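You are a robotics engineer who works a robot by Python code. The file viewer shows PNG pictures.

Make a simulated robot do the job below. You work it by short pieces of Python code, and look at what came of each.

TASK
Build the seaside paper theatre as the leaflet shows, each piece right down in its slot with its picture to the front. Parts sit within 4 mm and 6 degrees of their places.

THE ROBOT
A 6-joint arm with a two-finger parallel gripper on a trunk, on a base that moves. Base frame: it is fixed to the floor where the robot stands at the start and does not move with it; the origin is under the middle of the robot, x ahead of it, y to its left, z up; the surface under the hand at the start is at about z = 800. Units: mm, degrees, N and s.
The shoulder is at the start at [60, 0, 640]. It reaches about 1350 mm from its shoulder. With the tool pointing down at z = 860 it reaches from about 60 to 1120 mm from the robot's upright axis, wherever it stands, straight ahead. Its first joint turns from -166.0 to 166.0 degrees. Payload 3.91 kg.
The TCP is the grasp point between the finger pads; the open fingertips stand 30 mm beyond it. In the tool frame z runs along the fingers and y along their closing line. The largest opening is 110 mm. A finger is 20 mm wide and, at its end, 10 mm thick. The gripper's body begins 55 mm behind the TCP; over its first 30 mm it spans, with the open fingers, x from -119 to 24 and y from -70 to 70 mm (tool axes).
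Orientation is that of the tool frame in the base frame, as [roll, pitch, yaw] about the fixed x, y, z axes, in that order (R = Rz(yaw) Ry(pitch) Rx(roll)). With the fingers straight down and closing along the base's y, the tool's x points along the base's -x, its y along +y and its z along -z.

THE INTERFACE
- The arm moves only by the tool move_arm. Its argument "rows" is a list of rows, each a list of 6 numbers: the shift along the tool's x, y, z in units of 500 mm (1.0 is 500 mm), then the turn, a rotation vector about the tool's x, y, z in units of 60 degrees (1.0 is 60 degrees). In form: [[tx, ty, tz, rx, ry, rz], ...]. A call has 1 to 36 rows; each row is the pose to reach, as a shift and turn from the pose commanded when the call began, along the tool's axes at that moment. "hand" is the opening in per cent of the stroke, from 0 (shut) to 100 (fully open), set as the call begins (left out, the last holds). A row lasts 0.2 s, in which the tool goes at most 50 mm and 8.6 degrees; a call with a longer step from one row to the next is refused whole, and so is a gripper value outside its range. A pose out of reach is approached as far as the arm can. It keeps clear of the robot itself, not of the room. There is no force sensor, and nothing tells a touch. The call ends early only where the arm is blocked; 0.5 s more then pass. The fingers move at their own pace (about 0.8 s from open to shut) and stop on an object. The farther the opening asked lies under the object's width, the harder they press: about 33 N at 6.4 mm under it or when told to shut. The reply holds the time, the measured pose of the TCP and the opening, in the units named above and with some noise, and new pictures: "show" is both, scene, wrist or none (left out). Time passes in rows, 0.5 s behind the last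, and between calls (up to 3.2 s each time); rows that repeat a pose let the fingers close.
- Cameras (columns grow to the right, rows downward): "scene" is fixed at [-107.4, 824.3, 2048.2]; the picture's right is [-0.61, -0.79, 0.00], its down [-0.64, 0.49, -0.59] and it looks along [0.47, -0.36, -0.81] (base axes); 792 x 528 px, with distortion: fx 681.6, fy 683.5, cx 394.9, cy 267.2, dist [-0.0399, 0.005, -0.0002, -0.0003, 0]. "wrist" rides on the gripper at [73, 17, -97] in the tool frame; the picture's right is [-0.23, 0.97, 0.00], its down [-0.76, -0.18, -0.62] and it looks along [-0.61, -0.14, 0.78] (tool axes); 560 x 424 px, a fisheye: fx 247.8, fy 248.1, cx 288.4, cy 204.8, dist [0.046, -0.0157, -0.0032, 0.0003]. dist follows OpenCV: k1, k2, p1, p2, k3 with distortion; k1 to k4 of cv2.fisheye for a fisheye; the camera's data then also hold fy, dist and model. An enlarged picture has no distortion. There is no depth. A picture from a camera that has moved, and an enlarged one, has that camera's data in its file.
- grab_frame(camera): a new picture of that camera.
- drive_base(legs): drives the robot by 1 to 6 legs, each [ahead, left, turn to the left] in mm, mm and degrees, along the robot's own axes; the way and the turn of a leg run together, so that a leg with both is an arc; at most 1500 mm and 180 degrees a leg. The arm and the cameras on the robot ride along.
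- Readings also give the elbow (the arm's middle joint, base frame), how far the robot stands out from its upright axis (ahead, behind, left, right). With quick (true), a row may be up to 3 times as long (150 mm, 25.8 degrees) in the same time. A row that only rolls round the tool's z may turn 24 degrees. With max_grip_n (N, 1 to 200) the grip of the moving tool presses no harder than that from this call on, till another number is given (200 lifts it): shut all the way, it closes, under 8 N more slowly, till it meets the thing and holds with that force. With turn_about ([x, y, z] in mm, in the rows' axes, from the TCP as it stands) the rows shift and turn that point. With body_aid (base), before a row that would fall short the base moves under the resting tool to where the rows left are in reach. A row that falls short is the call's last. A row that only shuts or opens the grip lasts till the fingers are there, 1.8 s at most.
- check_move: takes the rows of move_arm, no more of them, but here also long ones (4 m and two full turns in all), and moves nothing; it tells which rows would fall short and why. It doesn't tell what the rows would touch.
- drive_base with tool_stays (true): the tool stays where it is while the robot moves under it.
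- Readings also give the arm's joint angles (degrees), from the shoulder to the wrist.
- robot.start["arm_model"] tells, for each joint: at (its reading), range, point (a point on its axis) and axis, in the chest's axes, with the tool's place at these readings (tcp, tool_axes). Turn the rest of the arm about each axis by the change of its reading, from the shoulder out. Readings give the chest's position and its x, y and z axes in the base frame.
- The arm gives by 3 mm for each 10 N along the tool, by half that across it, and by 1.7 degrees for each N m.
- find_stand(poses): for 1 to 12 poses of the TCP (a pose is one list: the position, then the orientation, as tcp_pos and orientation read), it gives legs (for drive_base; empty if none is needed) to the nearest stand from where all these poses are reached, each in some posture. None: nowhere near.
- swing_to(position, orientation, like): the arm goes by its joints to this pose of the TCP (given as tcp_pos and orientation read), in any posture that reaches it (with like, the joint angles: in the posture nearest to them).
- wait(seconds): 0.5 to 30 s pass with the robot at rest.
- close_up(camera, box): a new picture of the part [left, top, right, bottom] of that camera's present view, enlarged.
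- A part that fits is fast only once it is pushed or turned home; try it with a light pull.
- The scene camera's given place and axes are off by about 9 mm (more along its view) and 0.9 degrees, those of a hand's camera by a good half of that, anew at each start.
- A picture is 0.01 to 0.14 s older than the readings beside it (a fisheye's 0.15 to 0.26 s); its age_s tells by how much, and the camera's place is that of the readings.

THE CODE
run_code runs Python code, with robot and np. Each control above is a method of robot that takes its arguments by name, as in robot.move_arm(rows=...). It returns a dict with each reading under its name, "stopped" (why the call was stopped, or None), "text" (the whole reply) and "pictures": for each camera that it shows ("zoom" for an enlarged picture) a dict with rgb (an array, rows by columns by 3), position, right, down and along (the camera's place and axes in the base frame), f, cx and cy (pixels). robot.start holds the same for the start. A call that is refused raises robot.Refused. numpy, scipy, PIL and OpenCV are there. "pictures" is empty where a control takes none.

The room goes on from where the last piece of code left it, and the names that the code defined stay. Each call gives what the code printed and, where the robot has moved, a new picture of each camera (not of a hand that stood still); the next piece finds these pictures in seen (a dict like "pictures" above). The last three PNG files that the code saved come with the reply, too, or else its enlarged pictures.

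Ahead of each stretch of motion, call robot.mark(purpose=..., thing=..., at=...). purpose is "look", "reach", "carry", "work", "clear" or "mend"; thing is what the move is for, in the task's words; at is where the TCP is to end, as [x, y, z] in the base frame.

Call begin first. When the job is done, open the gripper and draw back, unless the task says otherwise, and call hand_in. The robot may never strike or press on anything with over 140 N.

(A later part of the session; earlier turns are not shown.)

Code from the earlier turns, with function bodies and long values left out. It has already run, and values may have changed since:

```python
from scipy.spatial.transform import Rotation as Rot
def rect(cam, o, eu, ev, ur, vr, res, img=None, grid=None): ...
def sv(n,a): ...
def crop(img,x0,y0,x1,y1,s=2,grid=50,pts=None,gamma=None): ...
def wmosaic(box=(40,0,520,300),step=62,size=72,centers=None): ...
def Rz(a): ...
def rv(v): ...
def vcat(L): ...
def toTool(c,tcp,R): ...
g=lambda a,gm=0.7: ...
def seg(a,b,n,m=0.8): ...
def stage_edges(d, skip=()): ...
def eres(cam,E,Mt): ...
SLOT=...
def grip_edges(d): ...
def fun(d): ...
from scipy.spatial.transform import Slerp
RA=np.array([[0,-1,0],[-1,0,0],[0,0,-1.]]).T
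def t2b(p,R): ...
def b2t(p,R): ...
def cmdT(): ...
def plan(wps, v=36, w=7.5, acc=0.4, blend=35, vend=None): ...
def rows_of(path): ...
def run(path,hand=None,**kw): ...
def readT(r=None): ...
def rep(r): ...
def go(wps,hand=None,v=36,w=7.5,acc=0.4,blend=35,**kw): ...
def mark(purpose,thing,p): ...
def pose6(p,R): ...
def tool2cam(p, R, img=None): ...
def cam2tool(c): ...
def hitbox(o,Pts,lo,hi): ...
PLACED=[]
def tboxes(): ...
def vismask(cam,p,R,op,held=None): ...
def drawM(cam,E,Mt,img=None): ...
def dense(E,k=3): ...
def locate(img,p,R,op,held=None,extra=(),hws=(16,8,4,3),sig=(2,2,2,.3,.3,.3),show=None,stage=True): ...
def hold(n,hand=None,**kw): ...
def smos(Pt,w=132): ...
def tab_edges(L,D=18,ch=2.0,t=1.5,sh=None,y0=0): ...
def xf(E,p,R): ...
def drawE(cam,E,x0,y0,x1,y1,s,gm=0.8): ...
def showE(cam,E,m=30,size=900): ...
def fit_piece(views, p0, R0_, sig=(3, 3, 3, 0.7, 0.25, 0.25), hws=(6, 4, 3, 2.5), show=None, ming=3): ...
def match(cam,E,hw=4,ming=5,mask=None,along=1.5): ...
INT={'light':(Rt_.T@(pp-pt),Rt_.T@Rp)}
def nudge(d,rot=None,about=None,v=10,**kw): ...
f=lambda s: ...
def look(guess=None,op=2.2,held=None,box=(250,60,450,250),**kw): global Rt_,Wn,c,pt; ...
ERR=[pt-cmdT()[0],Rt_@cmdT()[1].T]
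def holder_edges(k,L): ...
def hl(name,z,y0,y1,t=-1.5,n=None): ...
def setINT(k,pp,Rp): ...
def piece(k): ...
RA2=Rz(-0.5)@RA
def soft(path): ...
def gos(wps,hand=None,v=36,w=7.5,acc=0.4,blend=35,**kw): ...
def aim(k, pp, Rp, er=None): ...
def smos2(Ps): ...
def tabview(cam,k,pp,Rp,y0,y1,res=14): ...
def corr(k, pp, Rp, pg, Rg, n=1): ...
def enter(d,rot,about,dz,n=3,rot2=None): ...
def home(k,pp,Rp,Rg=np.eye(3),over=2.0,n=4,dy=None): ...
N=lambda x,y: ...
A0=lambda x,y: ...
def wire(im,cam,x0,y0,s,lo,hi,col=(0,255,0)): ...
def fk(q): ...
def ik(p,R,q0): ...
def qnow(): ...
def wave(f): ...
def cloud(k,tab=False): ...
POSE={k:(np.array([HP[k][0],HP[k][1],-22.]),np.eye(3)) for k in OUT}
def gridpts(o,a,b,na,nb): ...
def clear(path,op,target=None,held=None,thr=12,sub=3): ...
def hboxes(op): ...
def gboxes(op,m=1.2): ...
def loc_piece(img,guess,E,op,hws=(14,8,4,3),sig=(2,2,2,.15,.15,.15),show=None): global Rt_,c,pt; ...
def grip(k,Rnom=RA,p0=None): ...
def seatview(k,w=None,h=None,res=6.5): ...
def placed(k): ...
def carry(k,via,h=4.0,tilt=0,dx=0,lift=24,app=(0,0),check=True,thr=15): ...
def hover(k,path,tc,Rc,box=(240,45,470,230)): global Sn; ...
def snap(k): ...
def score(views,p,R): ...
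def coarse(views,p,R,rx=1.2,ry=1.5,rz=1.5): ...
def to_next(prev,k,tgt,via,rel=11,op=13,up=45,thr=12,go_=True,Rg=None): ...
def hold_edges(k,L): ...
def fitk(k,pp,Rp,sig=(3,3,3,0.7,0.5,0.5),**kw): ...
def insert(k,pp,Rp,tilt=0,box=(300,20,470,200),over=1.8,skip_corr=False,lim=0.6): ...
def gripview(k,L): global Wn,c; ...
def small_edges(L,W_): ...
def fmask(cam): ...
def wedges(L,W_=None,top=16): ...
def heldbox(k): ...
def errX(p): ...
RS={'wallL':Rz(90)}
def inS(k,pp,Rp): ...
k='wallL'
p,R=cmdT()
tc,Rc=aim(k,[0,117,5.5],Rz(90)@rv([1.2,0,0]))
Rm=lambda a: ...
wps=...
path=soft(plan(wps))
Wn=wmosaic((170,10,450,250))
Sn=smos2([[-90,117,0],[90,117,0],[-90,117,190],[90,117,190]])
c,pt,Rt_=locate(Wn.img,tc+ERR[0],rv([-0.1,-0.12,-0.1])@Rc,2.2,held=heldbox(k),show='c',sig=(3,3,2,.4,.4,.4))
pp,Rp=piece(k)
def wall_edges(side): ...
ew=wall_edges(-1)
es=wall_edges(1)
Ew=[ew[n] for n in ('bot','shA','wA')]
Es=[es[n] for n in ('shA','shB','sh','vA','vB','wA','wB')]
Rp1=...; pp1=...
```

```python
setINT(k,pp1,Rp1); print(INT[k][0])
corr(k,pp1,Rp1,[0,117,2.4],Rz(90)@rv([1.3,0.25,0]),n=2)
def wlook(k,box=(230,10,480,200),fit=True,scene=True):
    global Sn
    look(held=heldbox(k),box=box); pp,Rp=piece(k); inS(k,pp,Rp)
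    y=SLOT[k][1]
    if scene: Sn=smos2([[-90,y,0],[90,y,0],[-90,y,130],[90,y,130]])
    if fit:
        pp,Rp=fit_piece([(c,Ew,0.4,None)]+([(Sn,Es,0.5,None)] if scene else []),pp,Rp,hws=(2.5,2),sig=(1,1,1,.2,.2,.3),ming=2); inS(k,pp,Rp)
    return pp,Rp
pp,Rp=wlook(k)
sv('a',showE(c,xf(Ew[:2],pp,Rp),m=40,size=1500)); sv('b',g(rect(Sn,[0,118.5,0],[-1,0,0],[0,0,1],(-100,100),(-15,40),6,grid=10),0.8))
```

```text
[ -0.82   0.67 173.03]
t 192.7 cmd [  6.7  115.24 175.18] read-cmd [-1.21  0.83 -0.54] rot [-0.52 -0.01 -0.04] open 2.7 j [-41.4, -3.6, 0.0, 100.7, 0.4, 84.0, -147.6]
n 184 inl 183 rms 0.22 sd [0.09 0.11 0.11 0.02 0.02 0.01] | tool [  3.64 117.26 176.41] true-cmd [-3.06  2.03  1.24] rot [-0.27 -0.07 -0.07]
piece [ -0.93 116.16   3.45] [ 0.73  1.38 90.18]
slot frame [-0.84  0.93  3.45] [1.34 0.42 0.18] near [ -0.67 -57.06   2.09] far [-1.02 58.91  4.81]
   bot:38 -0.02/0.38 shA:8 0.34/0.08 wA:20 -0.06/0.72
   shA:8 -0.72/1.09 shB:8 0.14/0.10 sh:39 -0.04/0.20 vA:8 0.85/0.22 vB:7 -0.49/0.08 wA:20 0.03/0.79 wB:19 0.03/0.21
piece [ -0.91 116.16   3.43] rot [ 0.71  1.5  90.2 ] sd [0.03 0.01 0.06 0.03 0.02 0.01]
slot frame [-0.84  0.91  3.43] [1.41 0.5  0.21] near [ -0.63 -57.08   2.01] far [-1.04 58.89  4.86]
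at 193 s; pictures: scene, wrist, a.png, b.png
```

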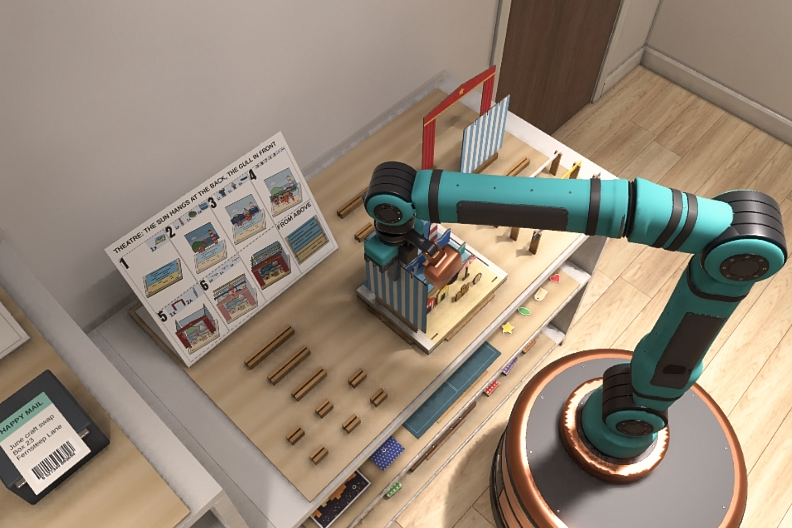

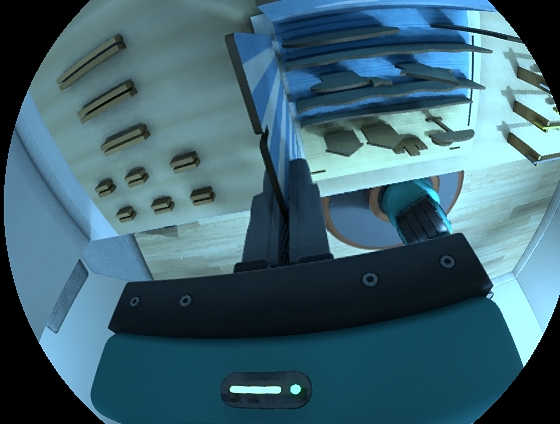

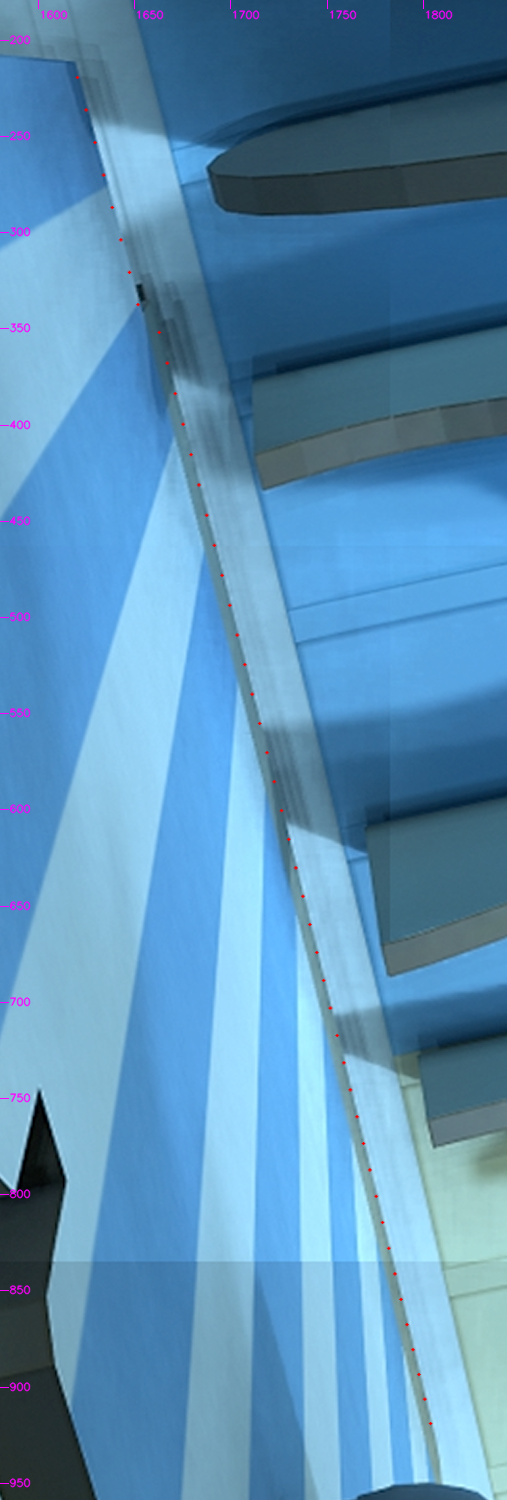

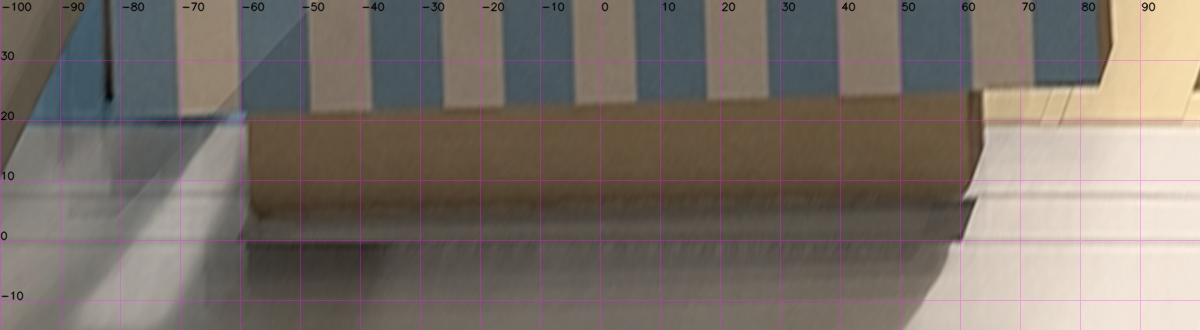

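```python
setINT(k,pp,Rp)
corr(k,pp,Rp,[-0.1,117,2.4],Rz(90.05)@rv([1.41,0.5,0]),n=1)
pp,Rp=wlook(k)
sv('a',showE(c,xf(Ew[:2],pp,Rp),m=40,size=1500)); sv('b',g(rect(Sn,[0,118.5,0],[-1,0,0],[0,0,1],(-100,100),(-15,40),6,grid=10),0.8))
```

```text
t 193.4 cmd [  7.52 116.06 174.14] read-cmd [ 0.11 -0.54 -0.71] rot [-0.32 -0.01  0.21] open 2.7 j [-41.4, -3.5, 0.0, 100.7, 0.4, 84.0, -147.6]
n 197 inl 194 rms 0.21 sd [0.09 0.11 0.11 0.02 0.02 0.01] | tool [  4.45 117.39 175.43] true-cmd [-3.07  1.33  1.29] rot [-0.28 -0.05  0.11]
piece [ -0.16 116.25   2.45] [ 0.72  1.53 90.22]
slot frame [-0.75  0.16  2.45] [1.43 0.52 0.23] near [ -0.53 -57.82   1.01] far [-0.97 58.14  3.9 ]
   bot:38 0.01/0.30 shA:7 0.15/0.10 wA:20 -0.02/0.64
   shA:8 -0.34/0.77 shB:8 0.18/0.12 sh:39 -0.01/0.15 vA:8 1.03/0.24 vB:7 -0.60/0.12 wA:18 -0.19/0.09 wB:19 0.28/0.20
piece [ -0.16 116.25   2.47] rot [ 0.73  1.49 90.2 ] sd [0.03 0.01 0.06 0.03 0.02 0.01]
slot frame [-0.75  0.16  2.47] [1.41 0.48 0.21] near [ -0.55 -57.82   1.04] far [-0.96 58.14  3.9 ]
at 193 s; pictures: scene, wrist, a.png, b.png
```

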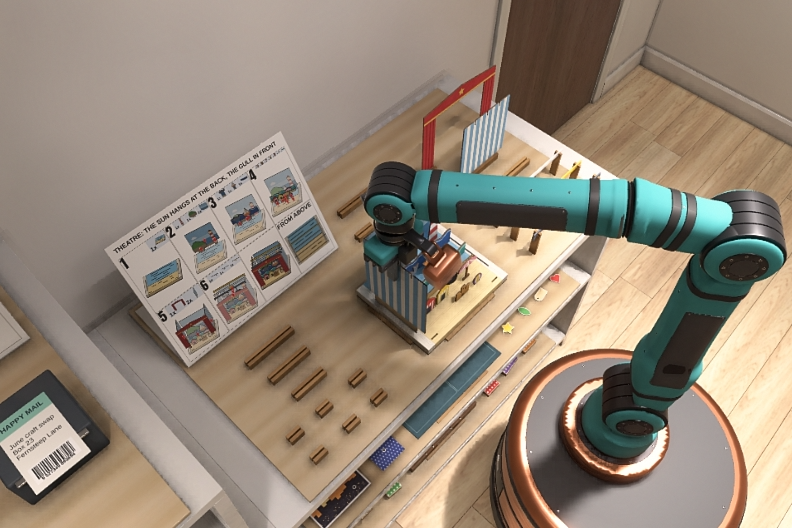

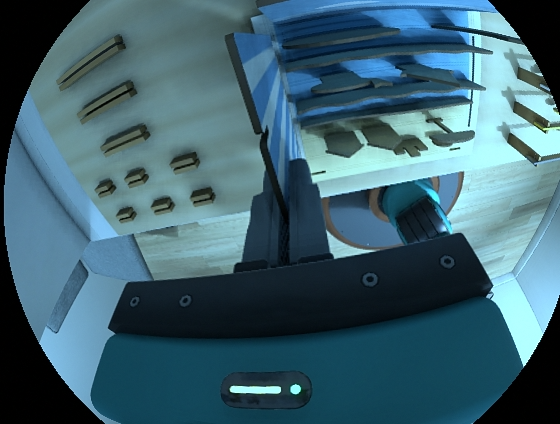

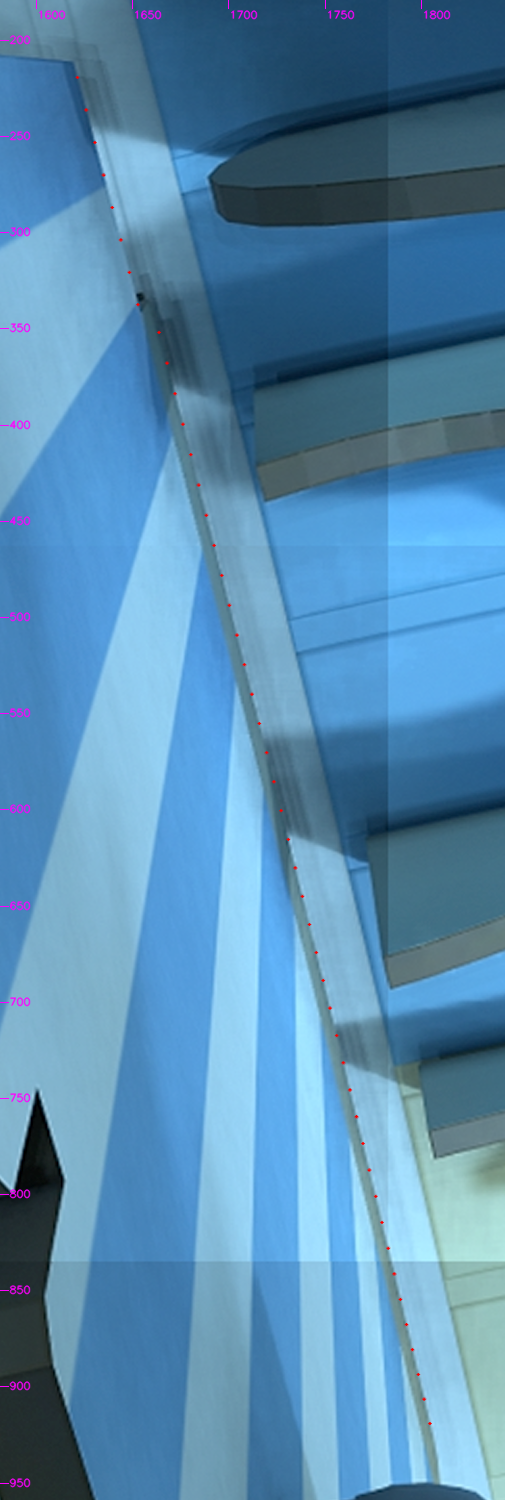

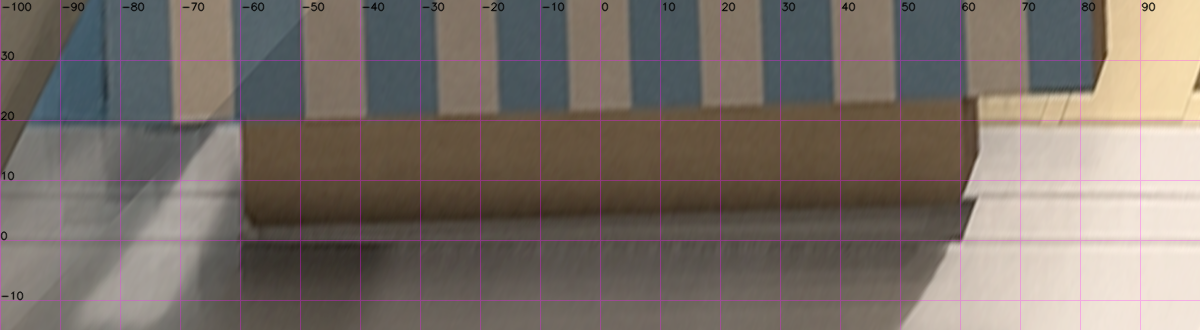

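```python
setINT(k,pp,Rp)
corr(k,pp,Rp,[-0.1,116.98,2.05],Rz(90.0)@rv([1.41,0.48,0]),n=1)
pp,Rp=wlook(k)
sv('a',showE(c,xf(Ew[:2],pp,Rp),m=40,size=1500)); sv('b',g(rect(Sn,[0,118.5,0],[-1,0,0],[0,0,1],(-100,100),(-15,40),6,grid=10),0.8))
```

```text
t 194.1 cmd [  7.58 116.77 173.72] read-cmd [-0.76 -0.62 -1.09] rot [-0.32 -0.21 -0.08] open 2.7 j [-41.3, -3.6, 0.0, 100.9, 0.5, 83.5, -147.2]
n 179 inl 177 rms 0.24 sd [0.09 0.12 0.11 0.02 0.02 0.01] | tool [  4.94 117.46 174.64] true-cmd [-2.64  0.69  0.92] rot [-0.16 -0.16  0.08]
piece [  0.67 116.71   1.67] [ 0.74  1.3  89.97]
slot frame [-0.29 -0.67  1.67] [ 1.3   0.36 -0.02] near [ -0.32 -58.65   0.35] far [-0.26 57.32  2.98]
   bot:39 0.11/0.60 shA:8 -0.24/0.10 wA:20 0.15/0.58
   shA:8 0.51/0.65 shB:7 -0.09/0.10 sh:38 -0.05/0.28 vA:8 1.14/0.31 vB:6 0.08/0.06 wA:20 -0.44/0.61 wB:20 0.60/0.62
piece [  0.76 116.67   1.27] rot [ 0.64  1.33 89.96] sd [0.03 0.01 0.06 0.03 0.02 0.01]
slot frame [-0.33 -0.76  1.27] [ 1.25  0.44 -0.04] near [ -0.37 -58.75   0.  ] far [-0.29 57.23  2.54]
at 194 s; pictures: scene, wrist, a.png, b.png
```

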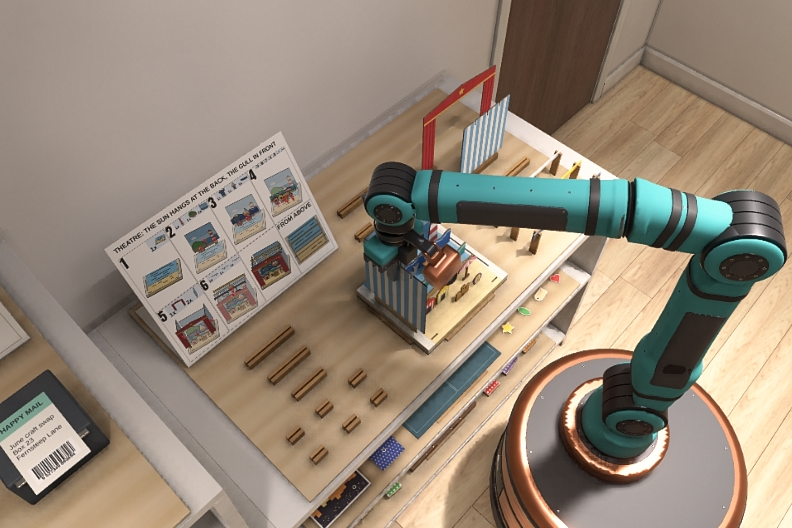

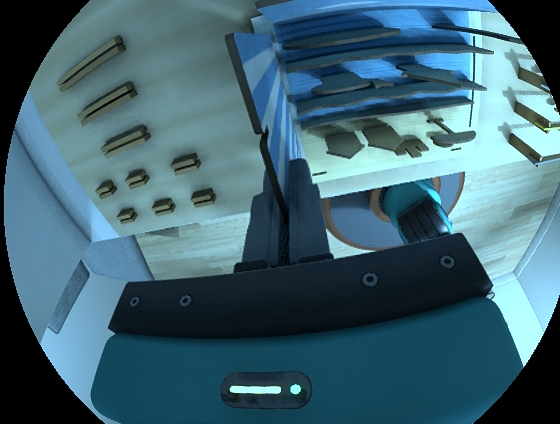

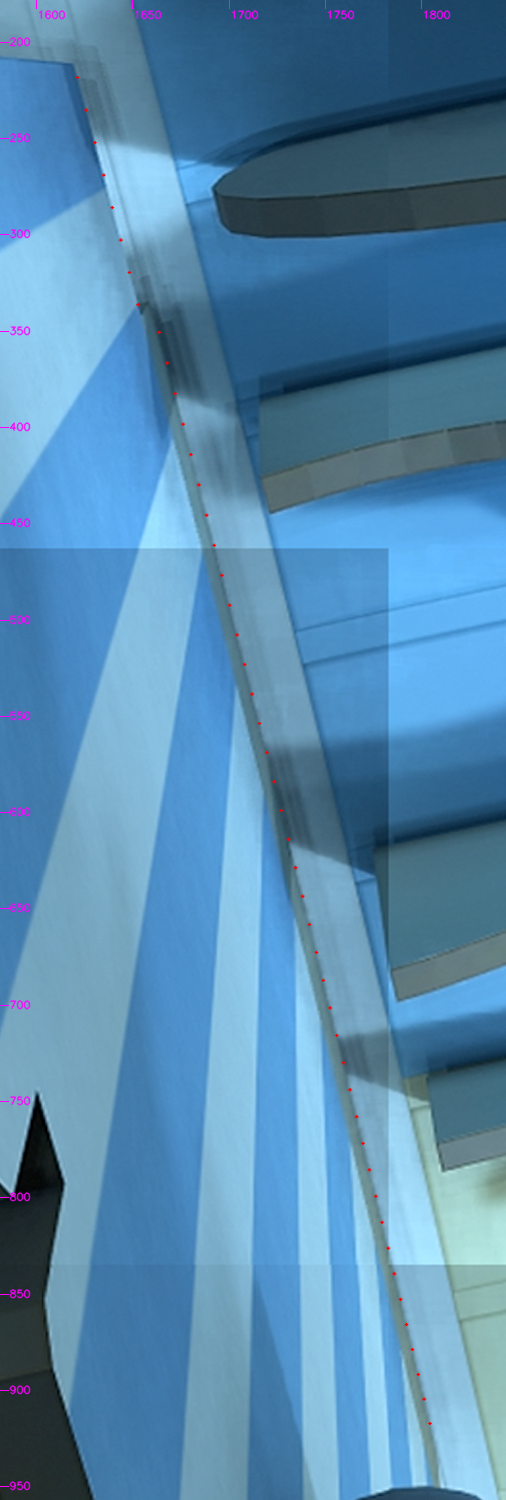

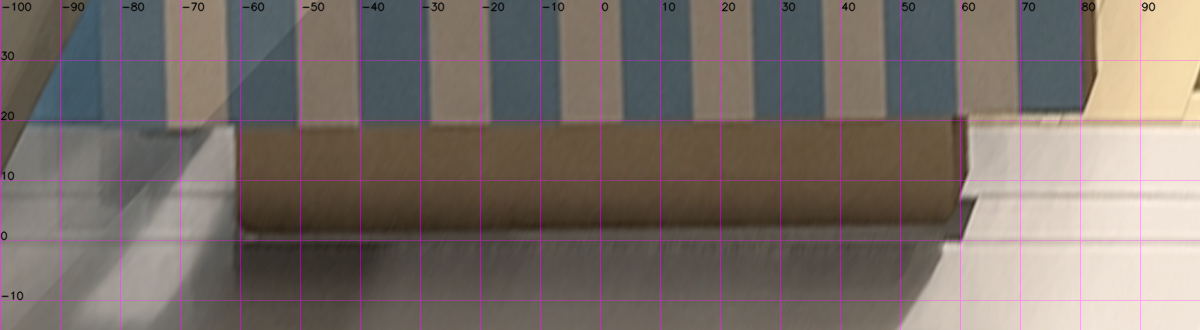

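```python
p,R=cmdT()
path=[(p+[-0.1,0.35,0],R),(p+[-0.15,0.45,-0.5],R),(p+[-0.2,0.5,-1.4],R),(p+[-0.25,0.5,-2.6],R),(p+[-0.3,0.5,-4],R),(p+[-0.3,0.5,-5],R)]
run(soft(path))
Es=[es[n] for n in ('shA','shB','sh','wA','wB')]; Ew=[ew[n] for n in ('shA','wA')]+[hl('sh',18,-59,59,n=30)]
pp,Rp=wlook(k)
sv('a',showE(c,xf(Ew[:1]+Ew[2:],pp,Rp),m=40,size=1200)); sv('b',g(rect(Sn,[0,118.5,0],[-1,0,0],[0,0,1],(-100,100),(-15,40),6,grid=10),0.8))
```

```text
t 195.8 cmd [  7.28 117.27 168.72] read-cmd [1.28 0.23 0.21] rot [-0.42 -0.11  0.02] open 2.7 j [-41.5, -3.5, 0.0, 101.3, 0.4, 83.2, -147.1]
n 206 inl 197 rms 0.25 sd [0.09 0.11 0.12 0.02 0.02 0.01] | tool [  4.61 118.1  170.41] true-cmd [-2.67  0.82  1.69] rot [-0.17 -0.18 -0.1 ]
piece [  0.38 117.32  -2.56] [ 0.72  1.29 89.79]
slot frame [ 0.32 -0.38 -2.56] [ 1.28  0.37 -0.2 ] near [  0.11 -58.37  -3.86] far [ 0.53 57.6  -1.26]
   shA:8 -0.09/0.09 wA:20 -0.11/0.80 sh:28 0.07/0.56
   shA:8 0.10/0.70 shB:8 0.15/0.13 sh:39 -0.07/0.18 wA:19 -0.14/0.12 wB:20 0.16/0.50
piece [  0.31 117.14  -2.55] rot [ 0.73  1.28 89.83] sd [0.04 0.02 0.06 0.03 0.02 0.01]
slot frame [ 0.14 -0.31 -2.55] [ 1.28  0.35 -0.17] near [ -0.03 -58.3   -3.84] far [ 0.32 57.67 -1.26]
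at 196 s; pictures: scene, wrist, a.png, b.png
```

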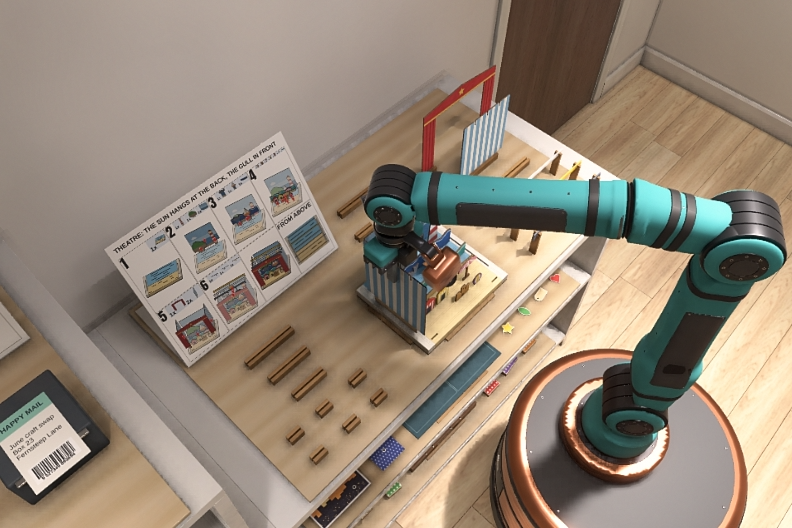

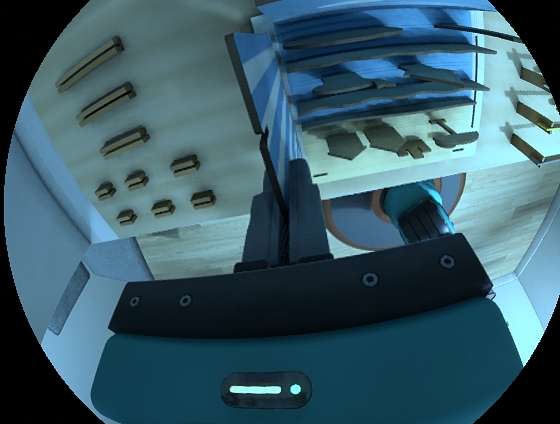

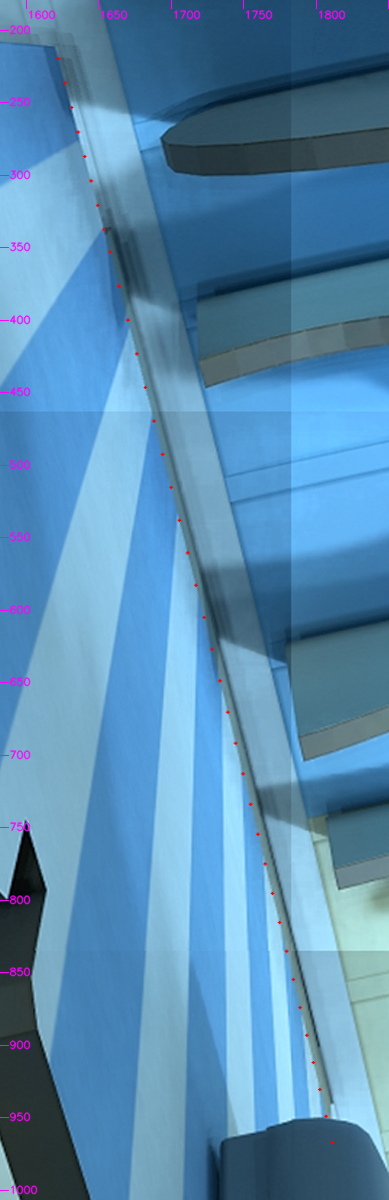

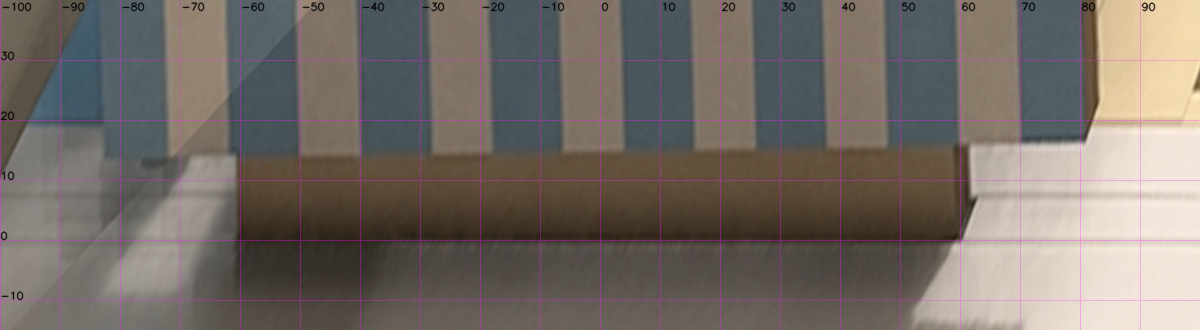

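```python
def homeS(k,pp,Rp,over=1.6,n=4,dx=0,dlean=0):
    q,Qs=inS(k,pp,Rp); rr=Rot.from_matrix(Qs).as_rotvec(degrees=True)
    Q=RS[k]@rv([-rr[0],dlean,0])@RS[k].T; pg=pp+RS[k]@np.array([dx,-q[1],0])
    p,R=cmdT(); p2=pg+Q@(pt-pp)-(pt-p); R2=Q@R; sl=Slerp([0,1],Rot.from_matrix([R,R2])); dz=-18-pp[2]-over
    path=[]
    for i in range(1,n+1):
        a=min(1,1.6*i/n); path.append((p+(p2-p)*a+[0,0,dz*i/n],sl(a).as_matrix()))
    return run(soft(path))
setINT(k,pp,Rp)
mark('work','side wall',cmdT()[0]-[4,0,17]); homeS(k,pp,Rp,dx=-0.1,dlean=-0.15)
pp,Rp=wlook(k,fit=False)
sv('b',g(rect(Sn,[0,118.5,0],[-1,0,0],[0,0,1],(-100,100),(-15,40),6,grid=10),0.8))
```

```text
slot frame [ 0.14 -0.31 -2.55] [ 1.28  0.35 -0.17] near [ -0.03 -58.3   -3.84] far [ 0.32 57.67 -1.26]
t 197.2 cmd [  3.1  116.72 151.73] read-cmd [ 0.04 -0.79  3.71] rot [ 0.02 -0.13  0.11] open 2.7 j [-41.8, -4.2, 0.0, 103.5, 0.1, 80.4, -146.9]
n 204 inl 201 rms 0.24 sd [0.08 0.1  0.1  0.02 0.02 0.01] | tool [  0.03 117.78 155.4 ] true-cmd [-3.07  1.05  3.68] rot [-0.03 -0.22  0.05]
piece [ -0.27 117.68 -17.62] [-0.08  0.01 89.98]
slot frame [  0.68   0.27 -17.62] [-0.04  0.06 -0.02] near [  0.66 -57.73 -17.57] far [  0.7   58.27 -17.66]
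at 197 s; pictures: scene, wrist, b.png
```

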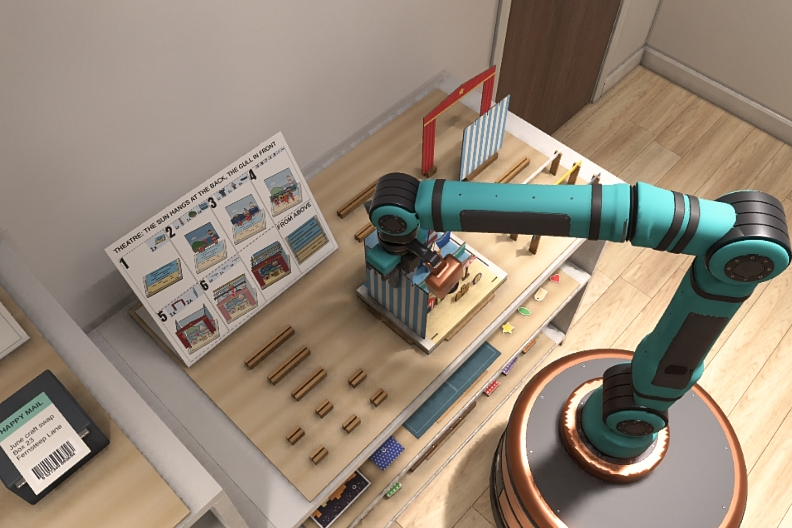

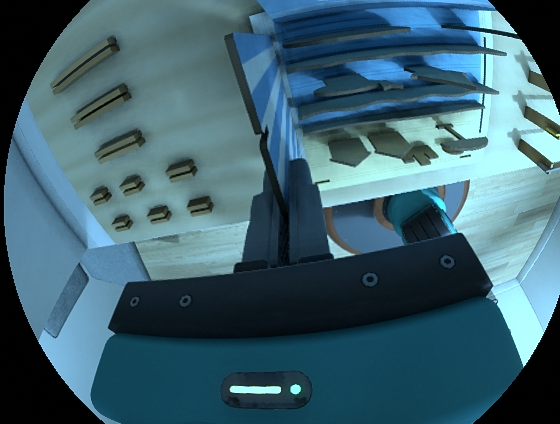

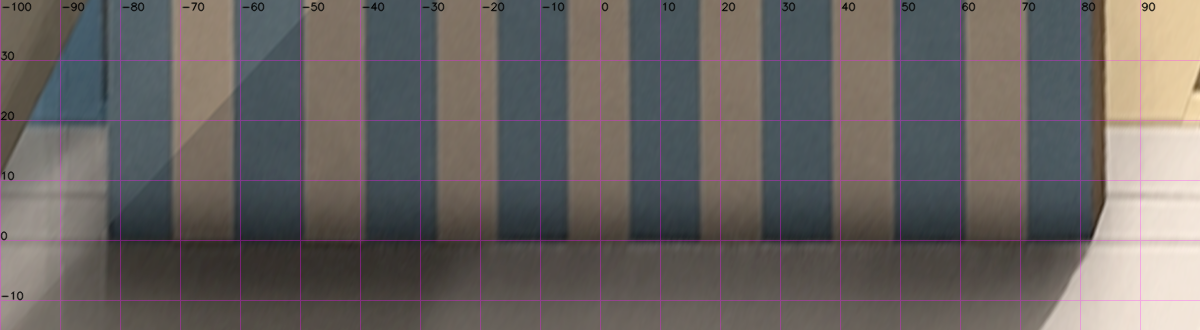

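```python
POSE['wallL']=(np.array([0,117,-18.]),Rz(90))
p,R=cmdT()
tgt=np.array([150,-344.7,150.]); tc=tgt-np.array([-0.4,1.2,0.])
Rm=lambda a:Slerp([0,1],Rot.from_matrix([R,RA2]))(a).as_matrix()
path=soft(plan([(p+[0,0,72],R,22,14),(tc+[0,0,78],RA2,36,30),(tc,RA2,16)]))
clear(path,24,target='wallR',thr=25)
print(len(path))
```

```text
rows 25 clear {('tip1', 'wallL'): (10.5, 0), ('fin1', 'wallL'): (10.6, 1), ('tip-1', 'wallL'): (10.3, 0), ('fin-1', 'wallL'): (10.2, 0)} | j range [ -42.   -6.   89.   -0.   80. -147.] [   6.    4.  103.    0.   89. -104.]
25
at 197 s; pictures: none, as the robot has not moved
```

```python
mark('clear','side wall',p+[0,0,72]); hold(1,22); PLACED.append('wallL')
mark('reach','side wall',tc); run(path+[path[-1]])
Wn=wmosaic((170,10,420,260)); c=tool2cam(tgt,RA2,Wn.img)
sv('a',showE(c,holder_edges('wallB',120)+xf([hl('top',187.5,-82,-10,n=20)],np.array([150,-344.5,-22]),rv([0,1.1,0])),m=160,size=1000))
Sn=smos2([[-90,117,0],[90,117,0],[-90,117,190],[90,117,190]]); sv('b',g(rect(Sn,[0,118.5,0],[-1,0,0],[0,0,1],(-100,100),(-15,190),5,grid=10),0.8))
```

```text
t 197.7 cmd [  3.1  116.72 151.73] read-cmd [-0.73  0.74 -0.79] rot [-0.08 -0.03  0.11] open 24.3 j [-41.8, -4.2, 0.0, 103.8, 0.0, 80.2, -146.9]
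t 203.8 cmd [ 150.4 -345.9  150. ] read-cmd [0.5  1.33 0.03] rot [-0.   -0.2   0.02] open 24.3 j [5.9, 3.5, 0.0, 95.5, 0.0, 80.7, -104.4]
at 204 s; pictures: scene, wrist, a.png, b.png
```

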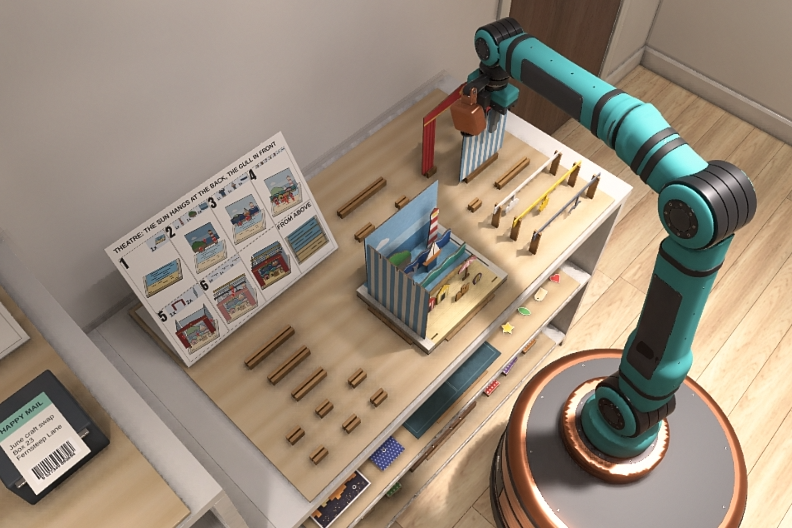

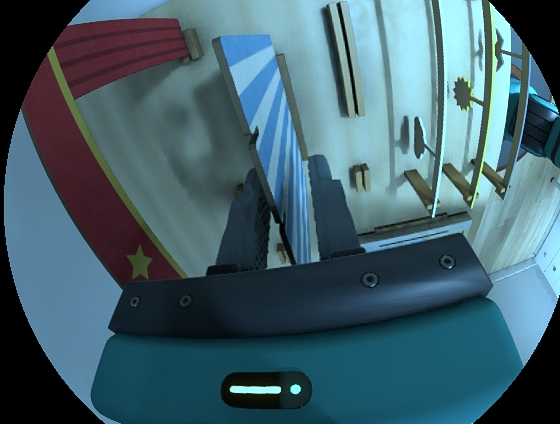

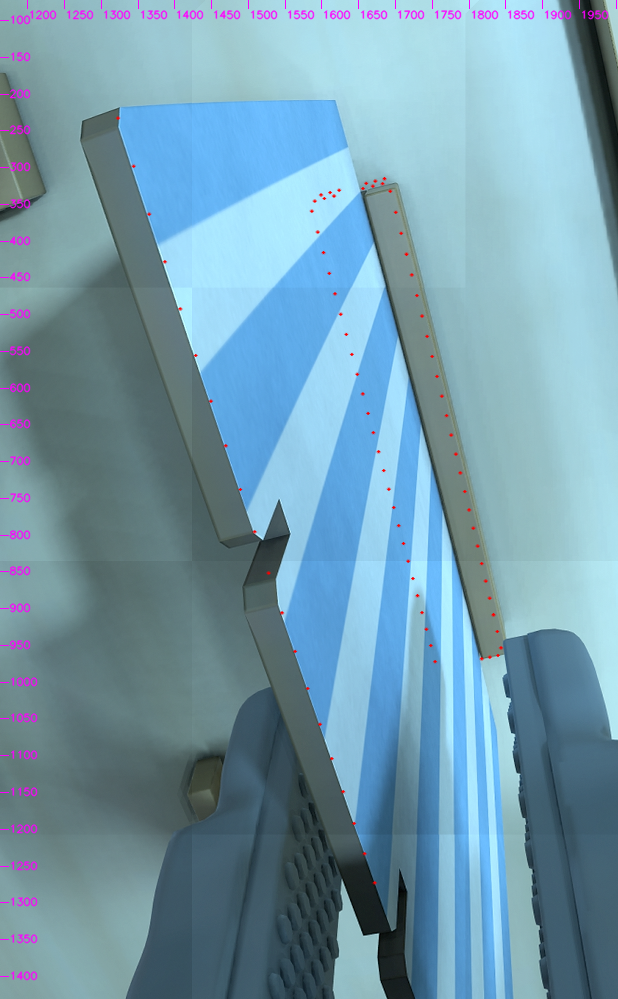

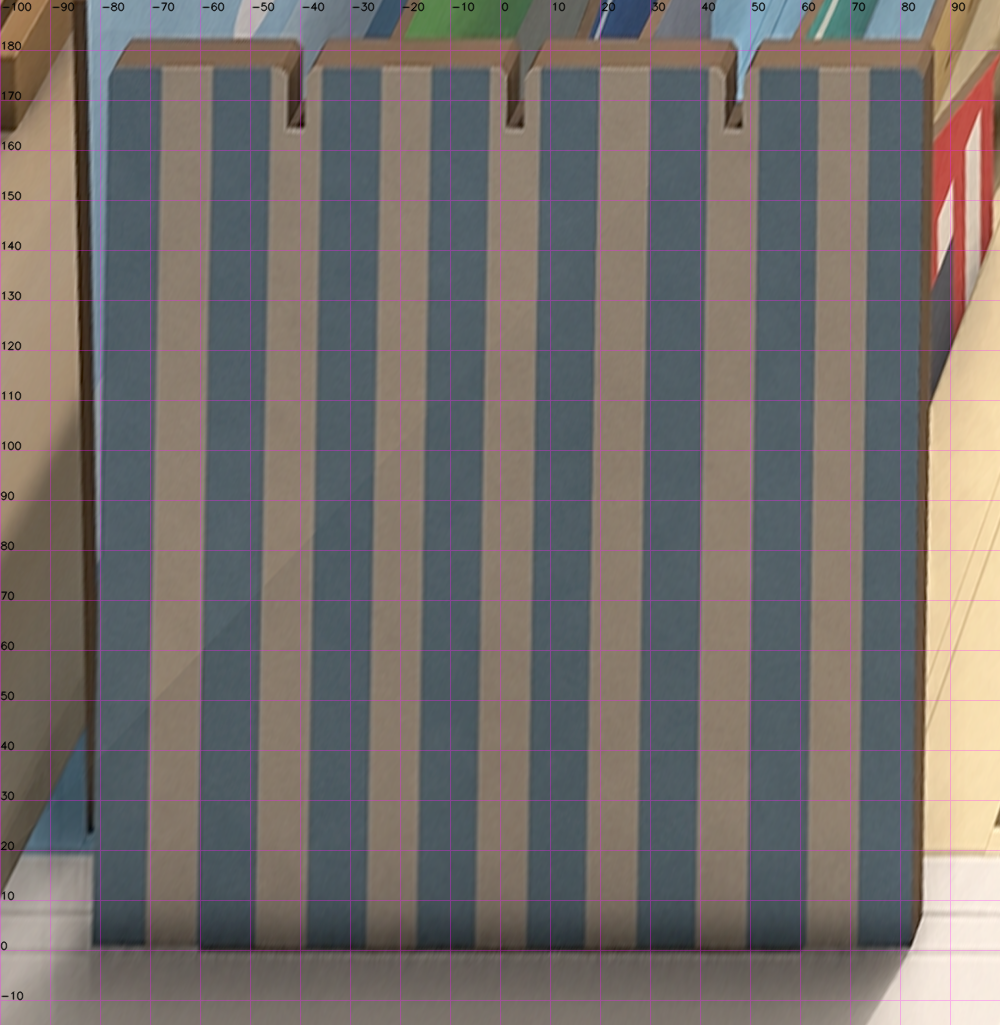

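```python
k='wallR'; RS[k]=Rz(-90)
pt,Rt_=tgt.copy(),RA2.copy()
r=grip(k,p0=[150,-344.5,-22])
Wn=wmosaic((200,10,330,270)); ct=tool2cam(np.zeros(3),np.eye(3),Wn.img)
sv('a',rect(ct,[0,1.7,0],[1,-0.0079,0],[0,0,-1],(5,95),(-15,30),12,grid=5))
INT[k]=(INT['wallL'][0].copy(),INT['wallL'][1].copy()); print(INT[k][0],Rot.from_matrix(INT[k][1]@RA).as_rotvec(degrees=True))
POSE['wallL']=(np.array([0,117,-18.]),Rz(90)@rv([0,-1.1,0]))
p,R=cmdT()
tc,Rc=aim(k,[0,-117,5.0],Rz(-90)@rv([1.3,0,0])); print(tc)
Rm=lambda a:Slerp([0,1],Rot.from_matrix([R,Rc]))(a).as_matrix()
wps=[(p+[0,0,30],R,14,6),(np.array([125,-330,250.]),Rm(0.12),30,35),(np.array([40,-230,252.]),Rm(0.75),36,50),(tc+[0,-35,60],Rc,32,20),(tc+[0,-3,14],Rc,24,7),(tc,Rc,10)]
path=soft(plan(wps)); clear(path,2.2,held=k,thr=30)
```

```text
t 204.4 cmd [ 150.4 -345.9  150. ] read-cmd [ 0.16  1.08 -0.07] rot [-0.   -0.2   0.02] open 2.7 j [5.9, 3.5, 0.0, 95.5, 0.1, 80.7, -104.4]
in tool [ -0.2   0.2 172. ]
[ -0.87   0.83 173.02] [-0.3  -0.15 -0.32]
[  -2.31 -117.    177.17]
rows 23 clear {('rail', 'arch'): (28.3, 0), ('HELD', 'cloud'): (19.8, 14), ('HELD', 'sun'): (19.9, 14), ('HELD', 'back'): (11.7, 22), ('HELD', 'blue'): (7.2, 21), ('HELD', 'green'): (7.3, 22), ('HELD', 'sand'): (7.2, 21), ('HELD', 'light'): (25.1, 22), ('HELD', 'parasol'): (27.3, 22)} | j range [ -17.  -13.   89.   -0.   81. -105.] [  6.   4. 109.   0.  90.   8.]
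at 204 s; pictures: scene, wrist, a.png
```

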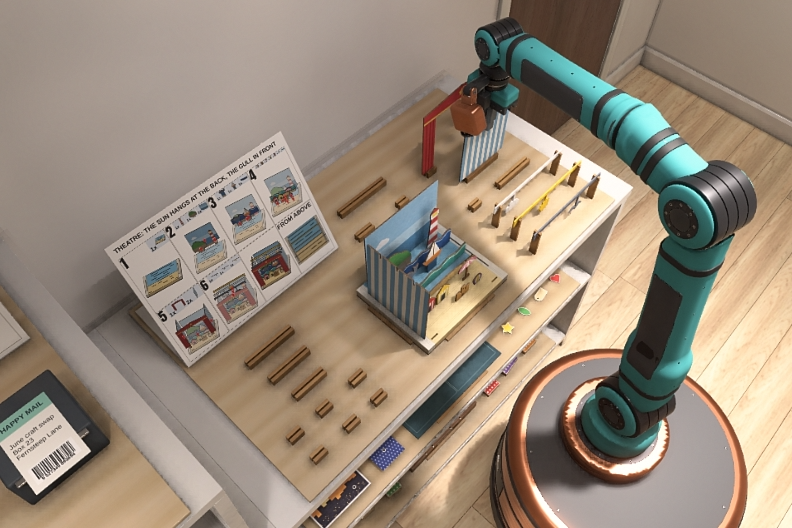

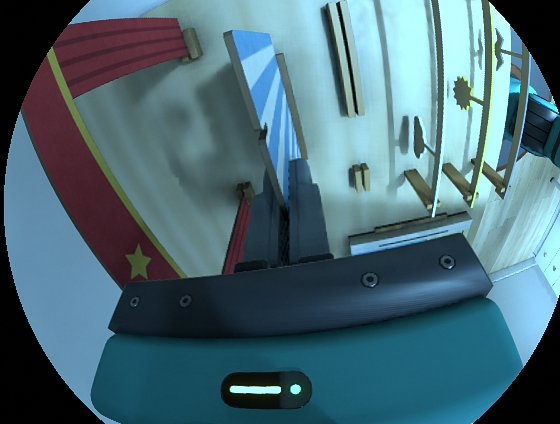

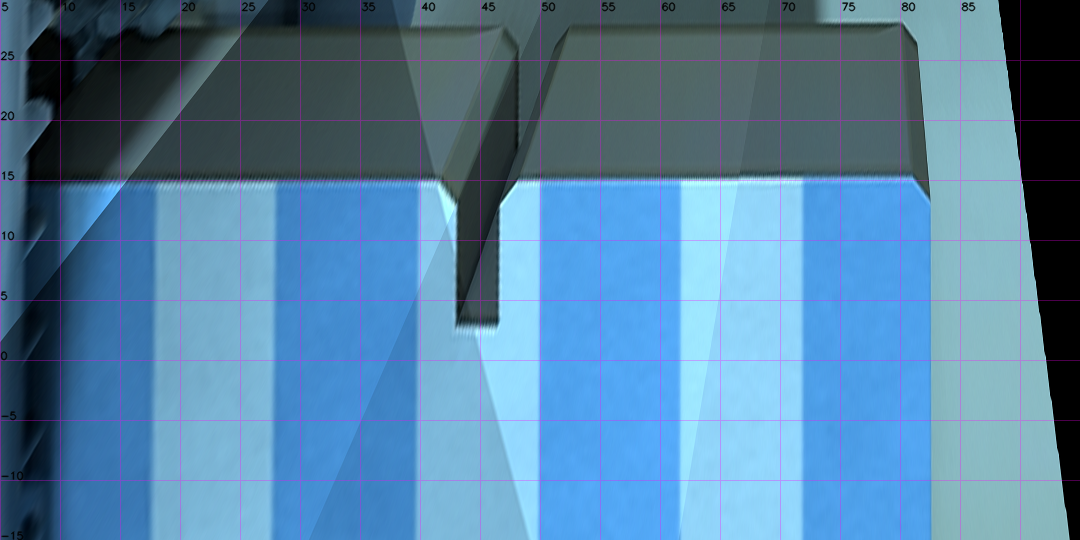

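```python
INT[k]=(np.array([0.15,0.7,173.2]),INT[k][1])
tc,Rc=aim(k,[1.0,-117.3,4.6],Rz(-90)@rv([1.3,0,0])); print(tc)
wps=[(p+[0,0,30],R,14,6),(np.array([125,-330,250.]),Rm(0.12),30,35),(np.array([40,-230,252.]),Rm(0.75),36,50),(tc+[0,-35,60],Rc,32,20),(tc+[0,-3,14],Rc,24,7),(tc,Rc,10)]
path=soft(plan(wps)); clear(path,2.2,held=k,thr=20)
mark('carry','side wall',tc-[0,0,23]); r=run(path+[path[-1]])
Wn=wmosaic((170,10,500,250)); 
c,pt,Rt_=locate(Wn.img,tc+[-3,-1,0.8],rv([-0.1,-0.12,-0.1])@Rc,2.2,held=heldbox(k),show='c',sig=(3,3,2,.4,.4,.4))
ERR[0]=pt-cmdT()[0]; ERR[1]=Rt_@cmdT()[1].T
pp,Rp=piece(k); inS(k,pp,Rp)
Ew=[ew[n] for n in ('bot','shA','wA')]
Sn=smos2([[-90,-117,0],[90,-117,0],[-90,-117,190],[90,-117,190]])
sv('a',showE(c,xf(Ew,pp,Rp),m=40,size=1300)); sv('b',showE(Sn,xf([ew[n] for n in ew],pp,Rp),size=1100))
```

```text
[  -0.3  -117.18  176.97]
rows 23 clear {('HELD', 'cloud'): (19.5, 14), ('HELD', 'sun'): (19.5, 14), ('HELD', 'blue'): (7.6, 22), ('HELD', 'green'): (7.6, 21), ('HELD', 'back'): (11.2, 22), ('HELD', 'sand'): (7.5, 21)} | j range [ -17.  -13.   89.   -0.   81. -105.] [  6.   4. 109.   0.  90.   8.]
t 209.4 cmd [  -0.3  -117.18  176.97] read-cmd [-0.25  1.45  0.87] rot [-0.2   0.04  0.44] open 2.7 j [-17.5, -13.0, 0.0, 109.2, -0.6, 82.7, 8.5]
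n 107 inl 101 rms 0.24 sd [0.41 0.22 0.29 0.05 0.06 0.06] | tool [  -1.96 -116.    177.99] true-cmd [-1.66  1.19  1.02] rot [-0.15  0.03  0.21]
piece [   0.92 -116.33    4.81] [  0.87  -0.93 -89.69]
slot frame [-0.67  0.92  4.81] [ 1.15 -0.04  0.31] near [ -0.36 -57.07   3.65] far [-0.98 58.91  5.97]
at 209 s; pictures: scene, wrist, c.png, a.png, b.png
```

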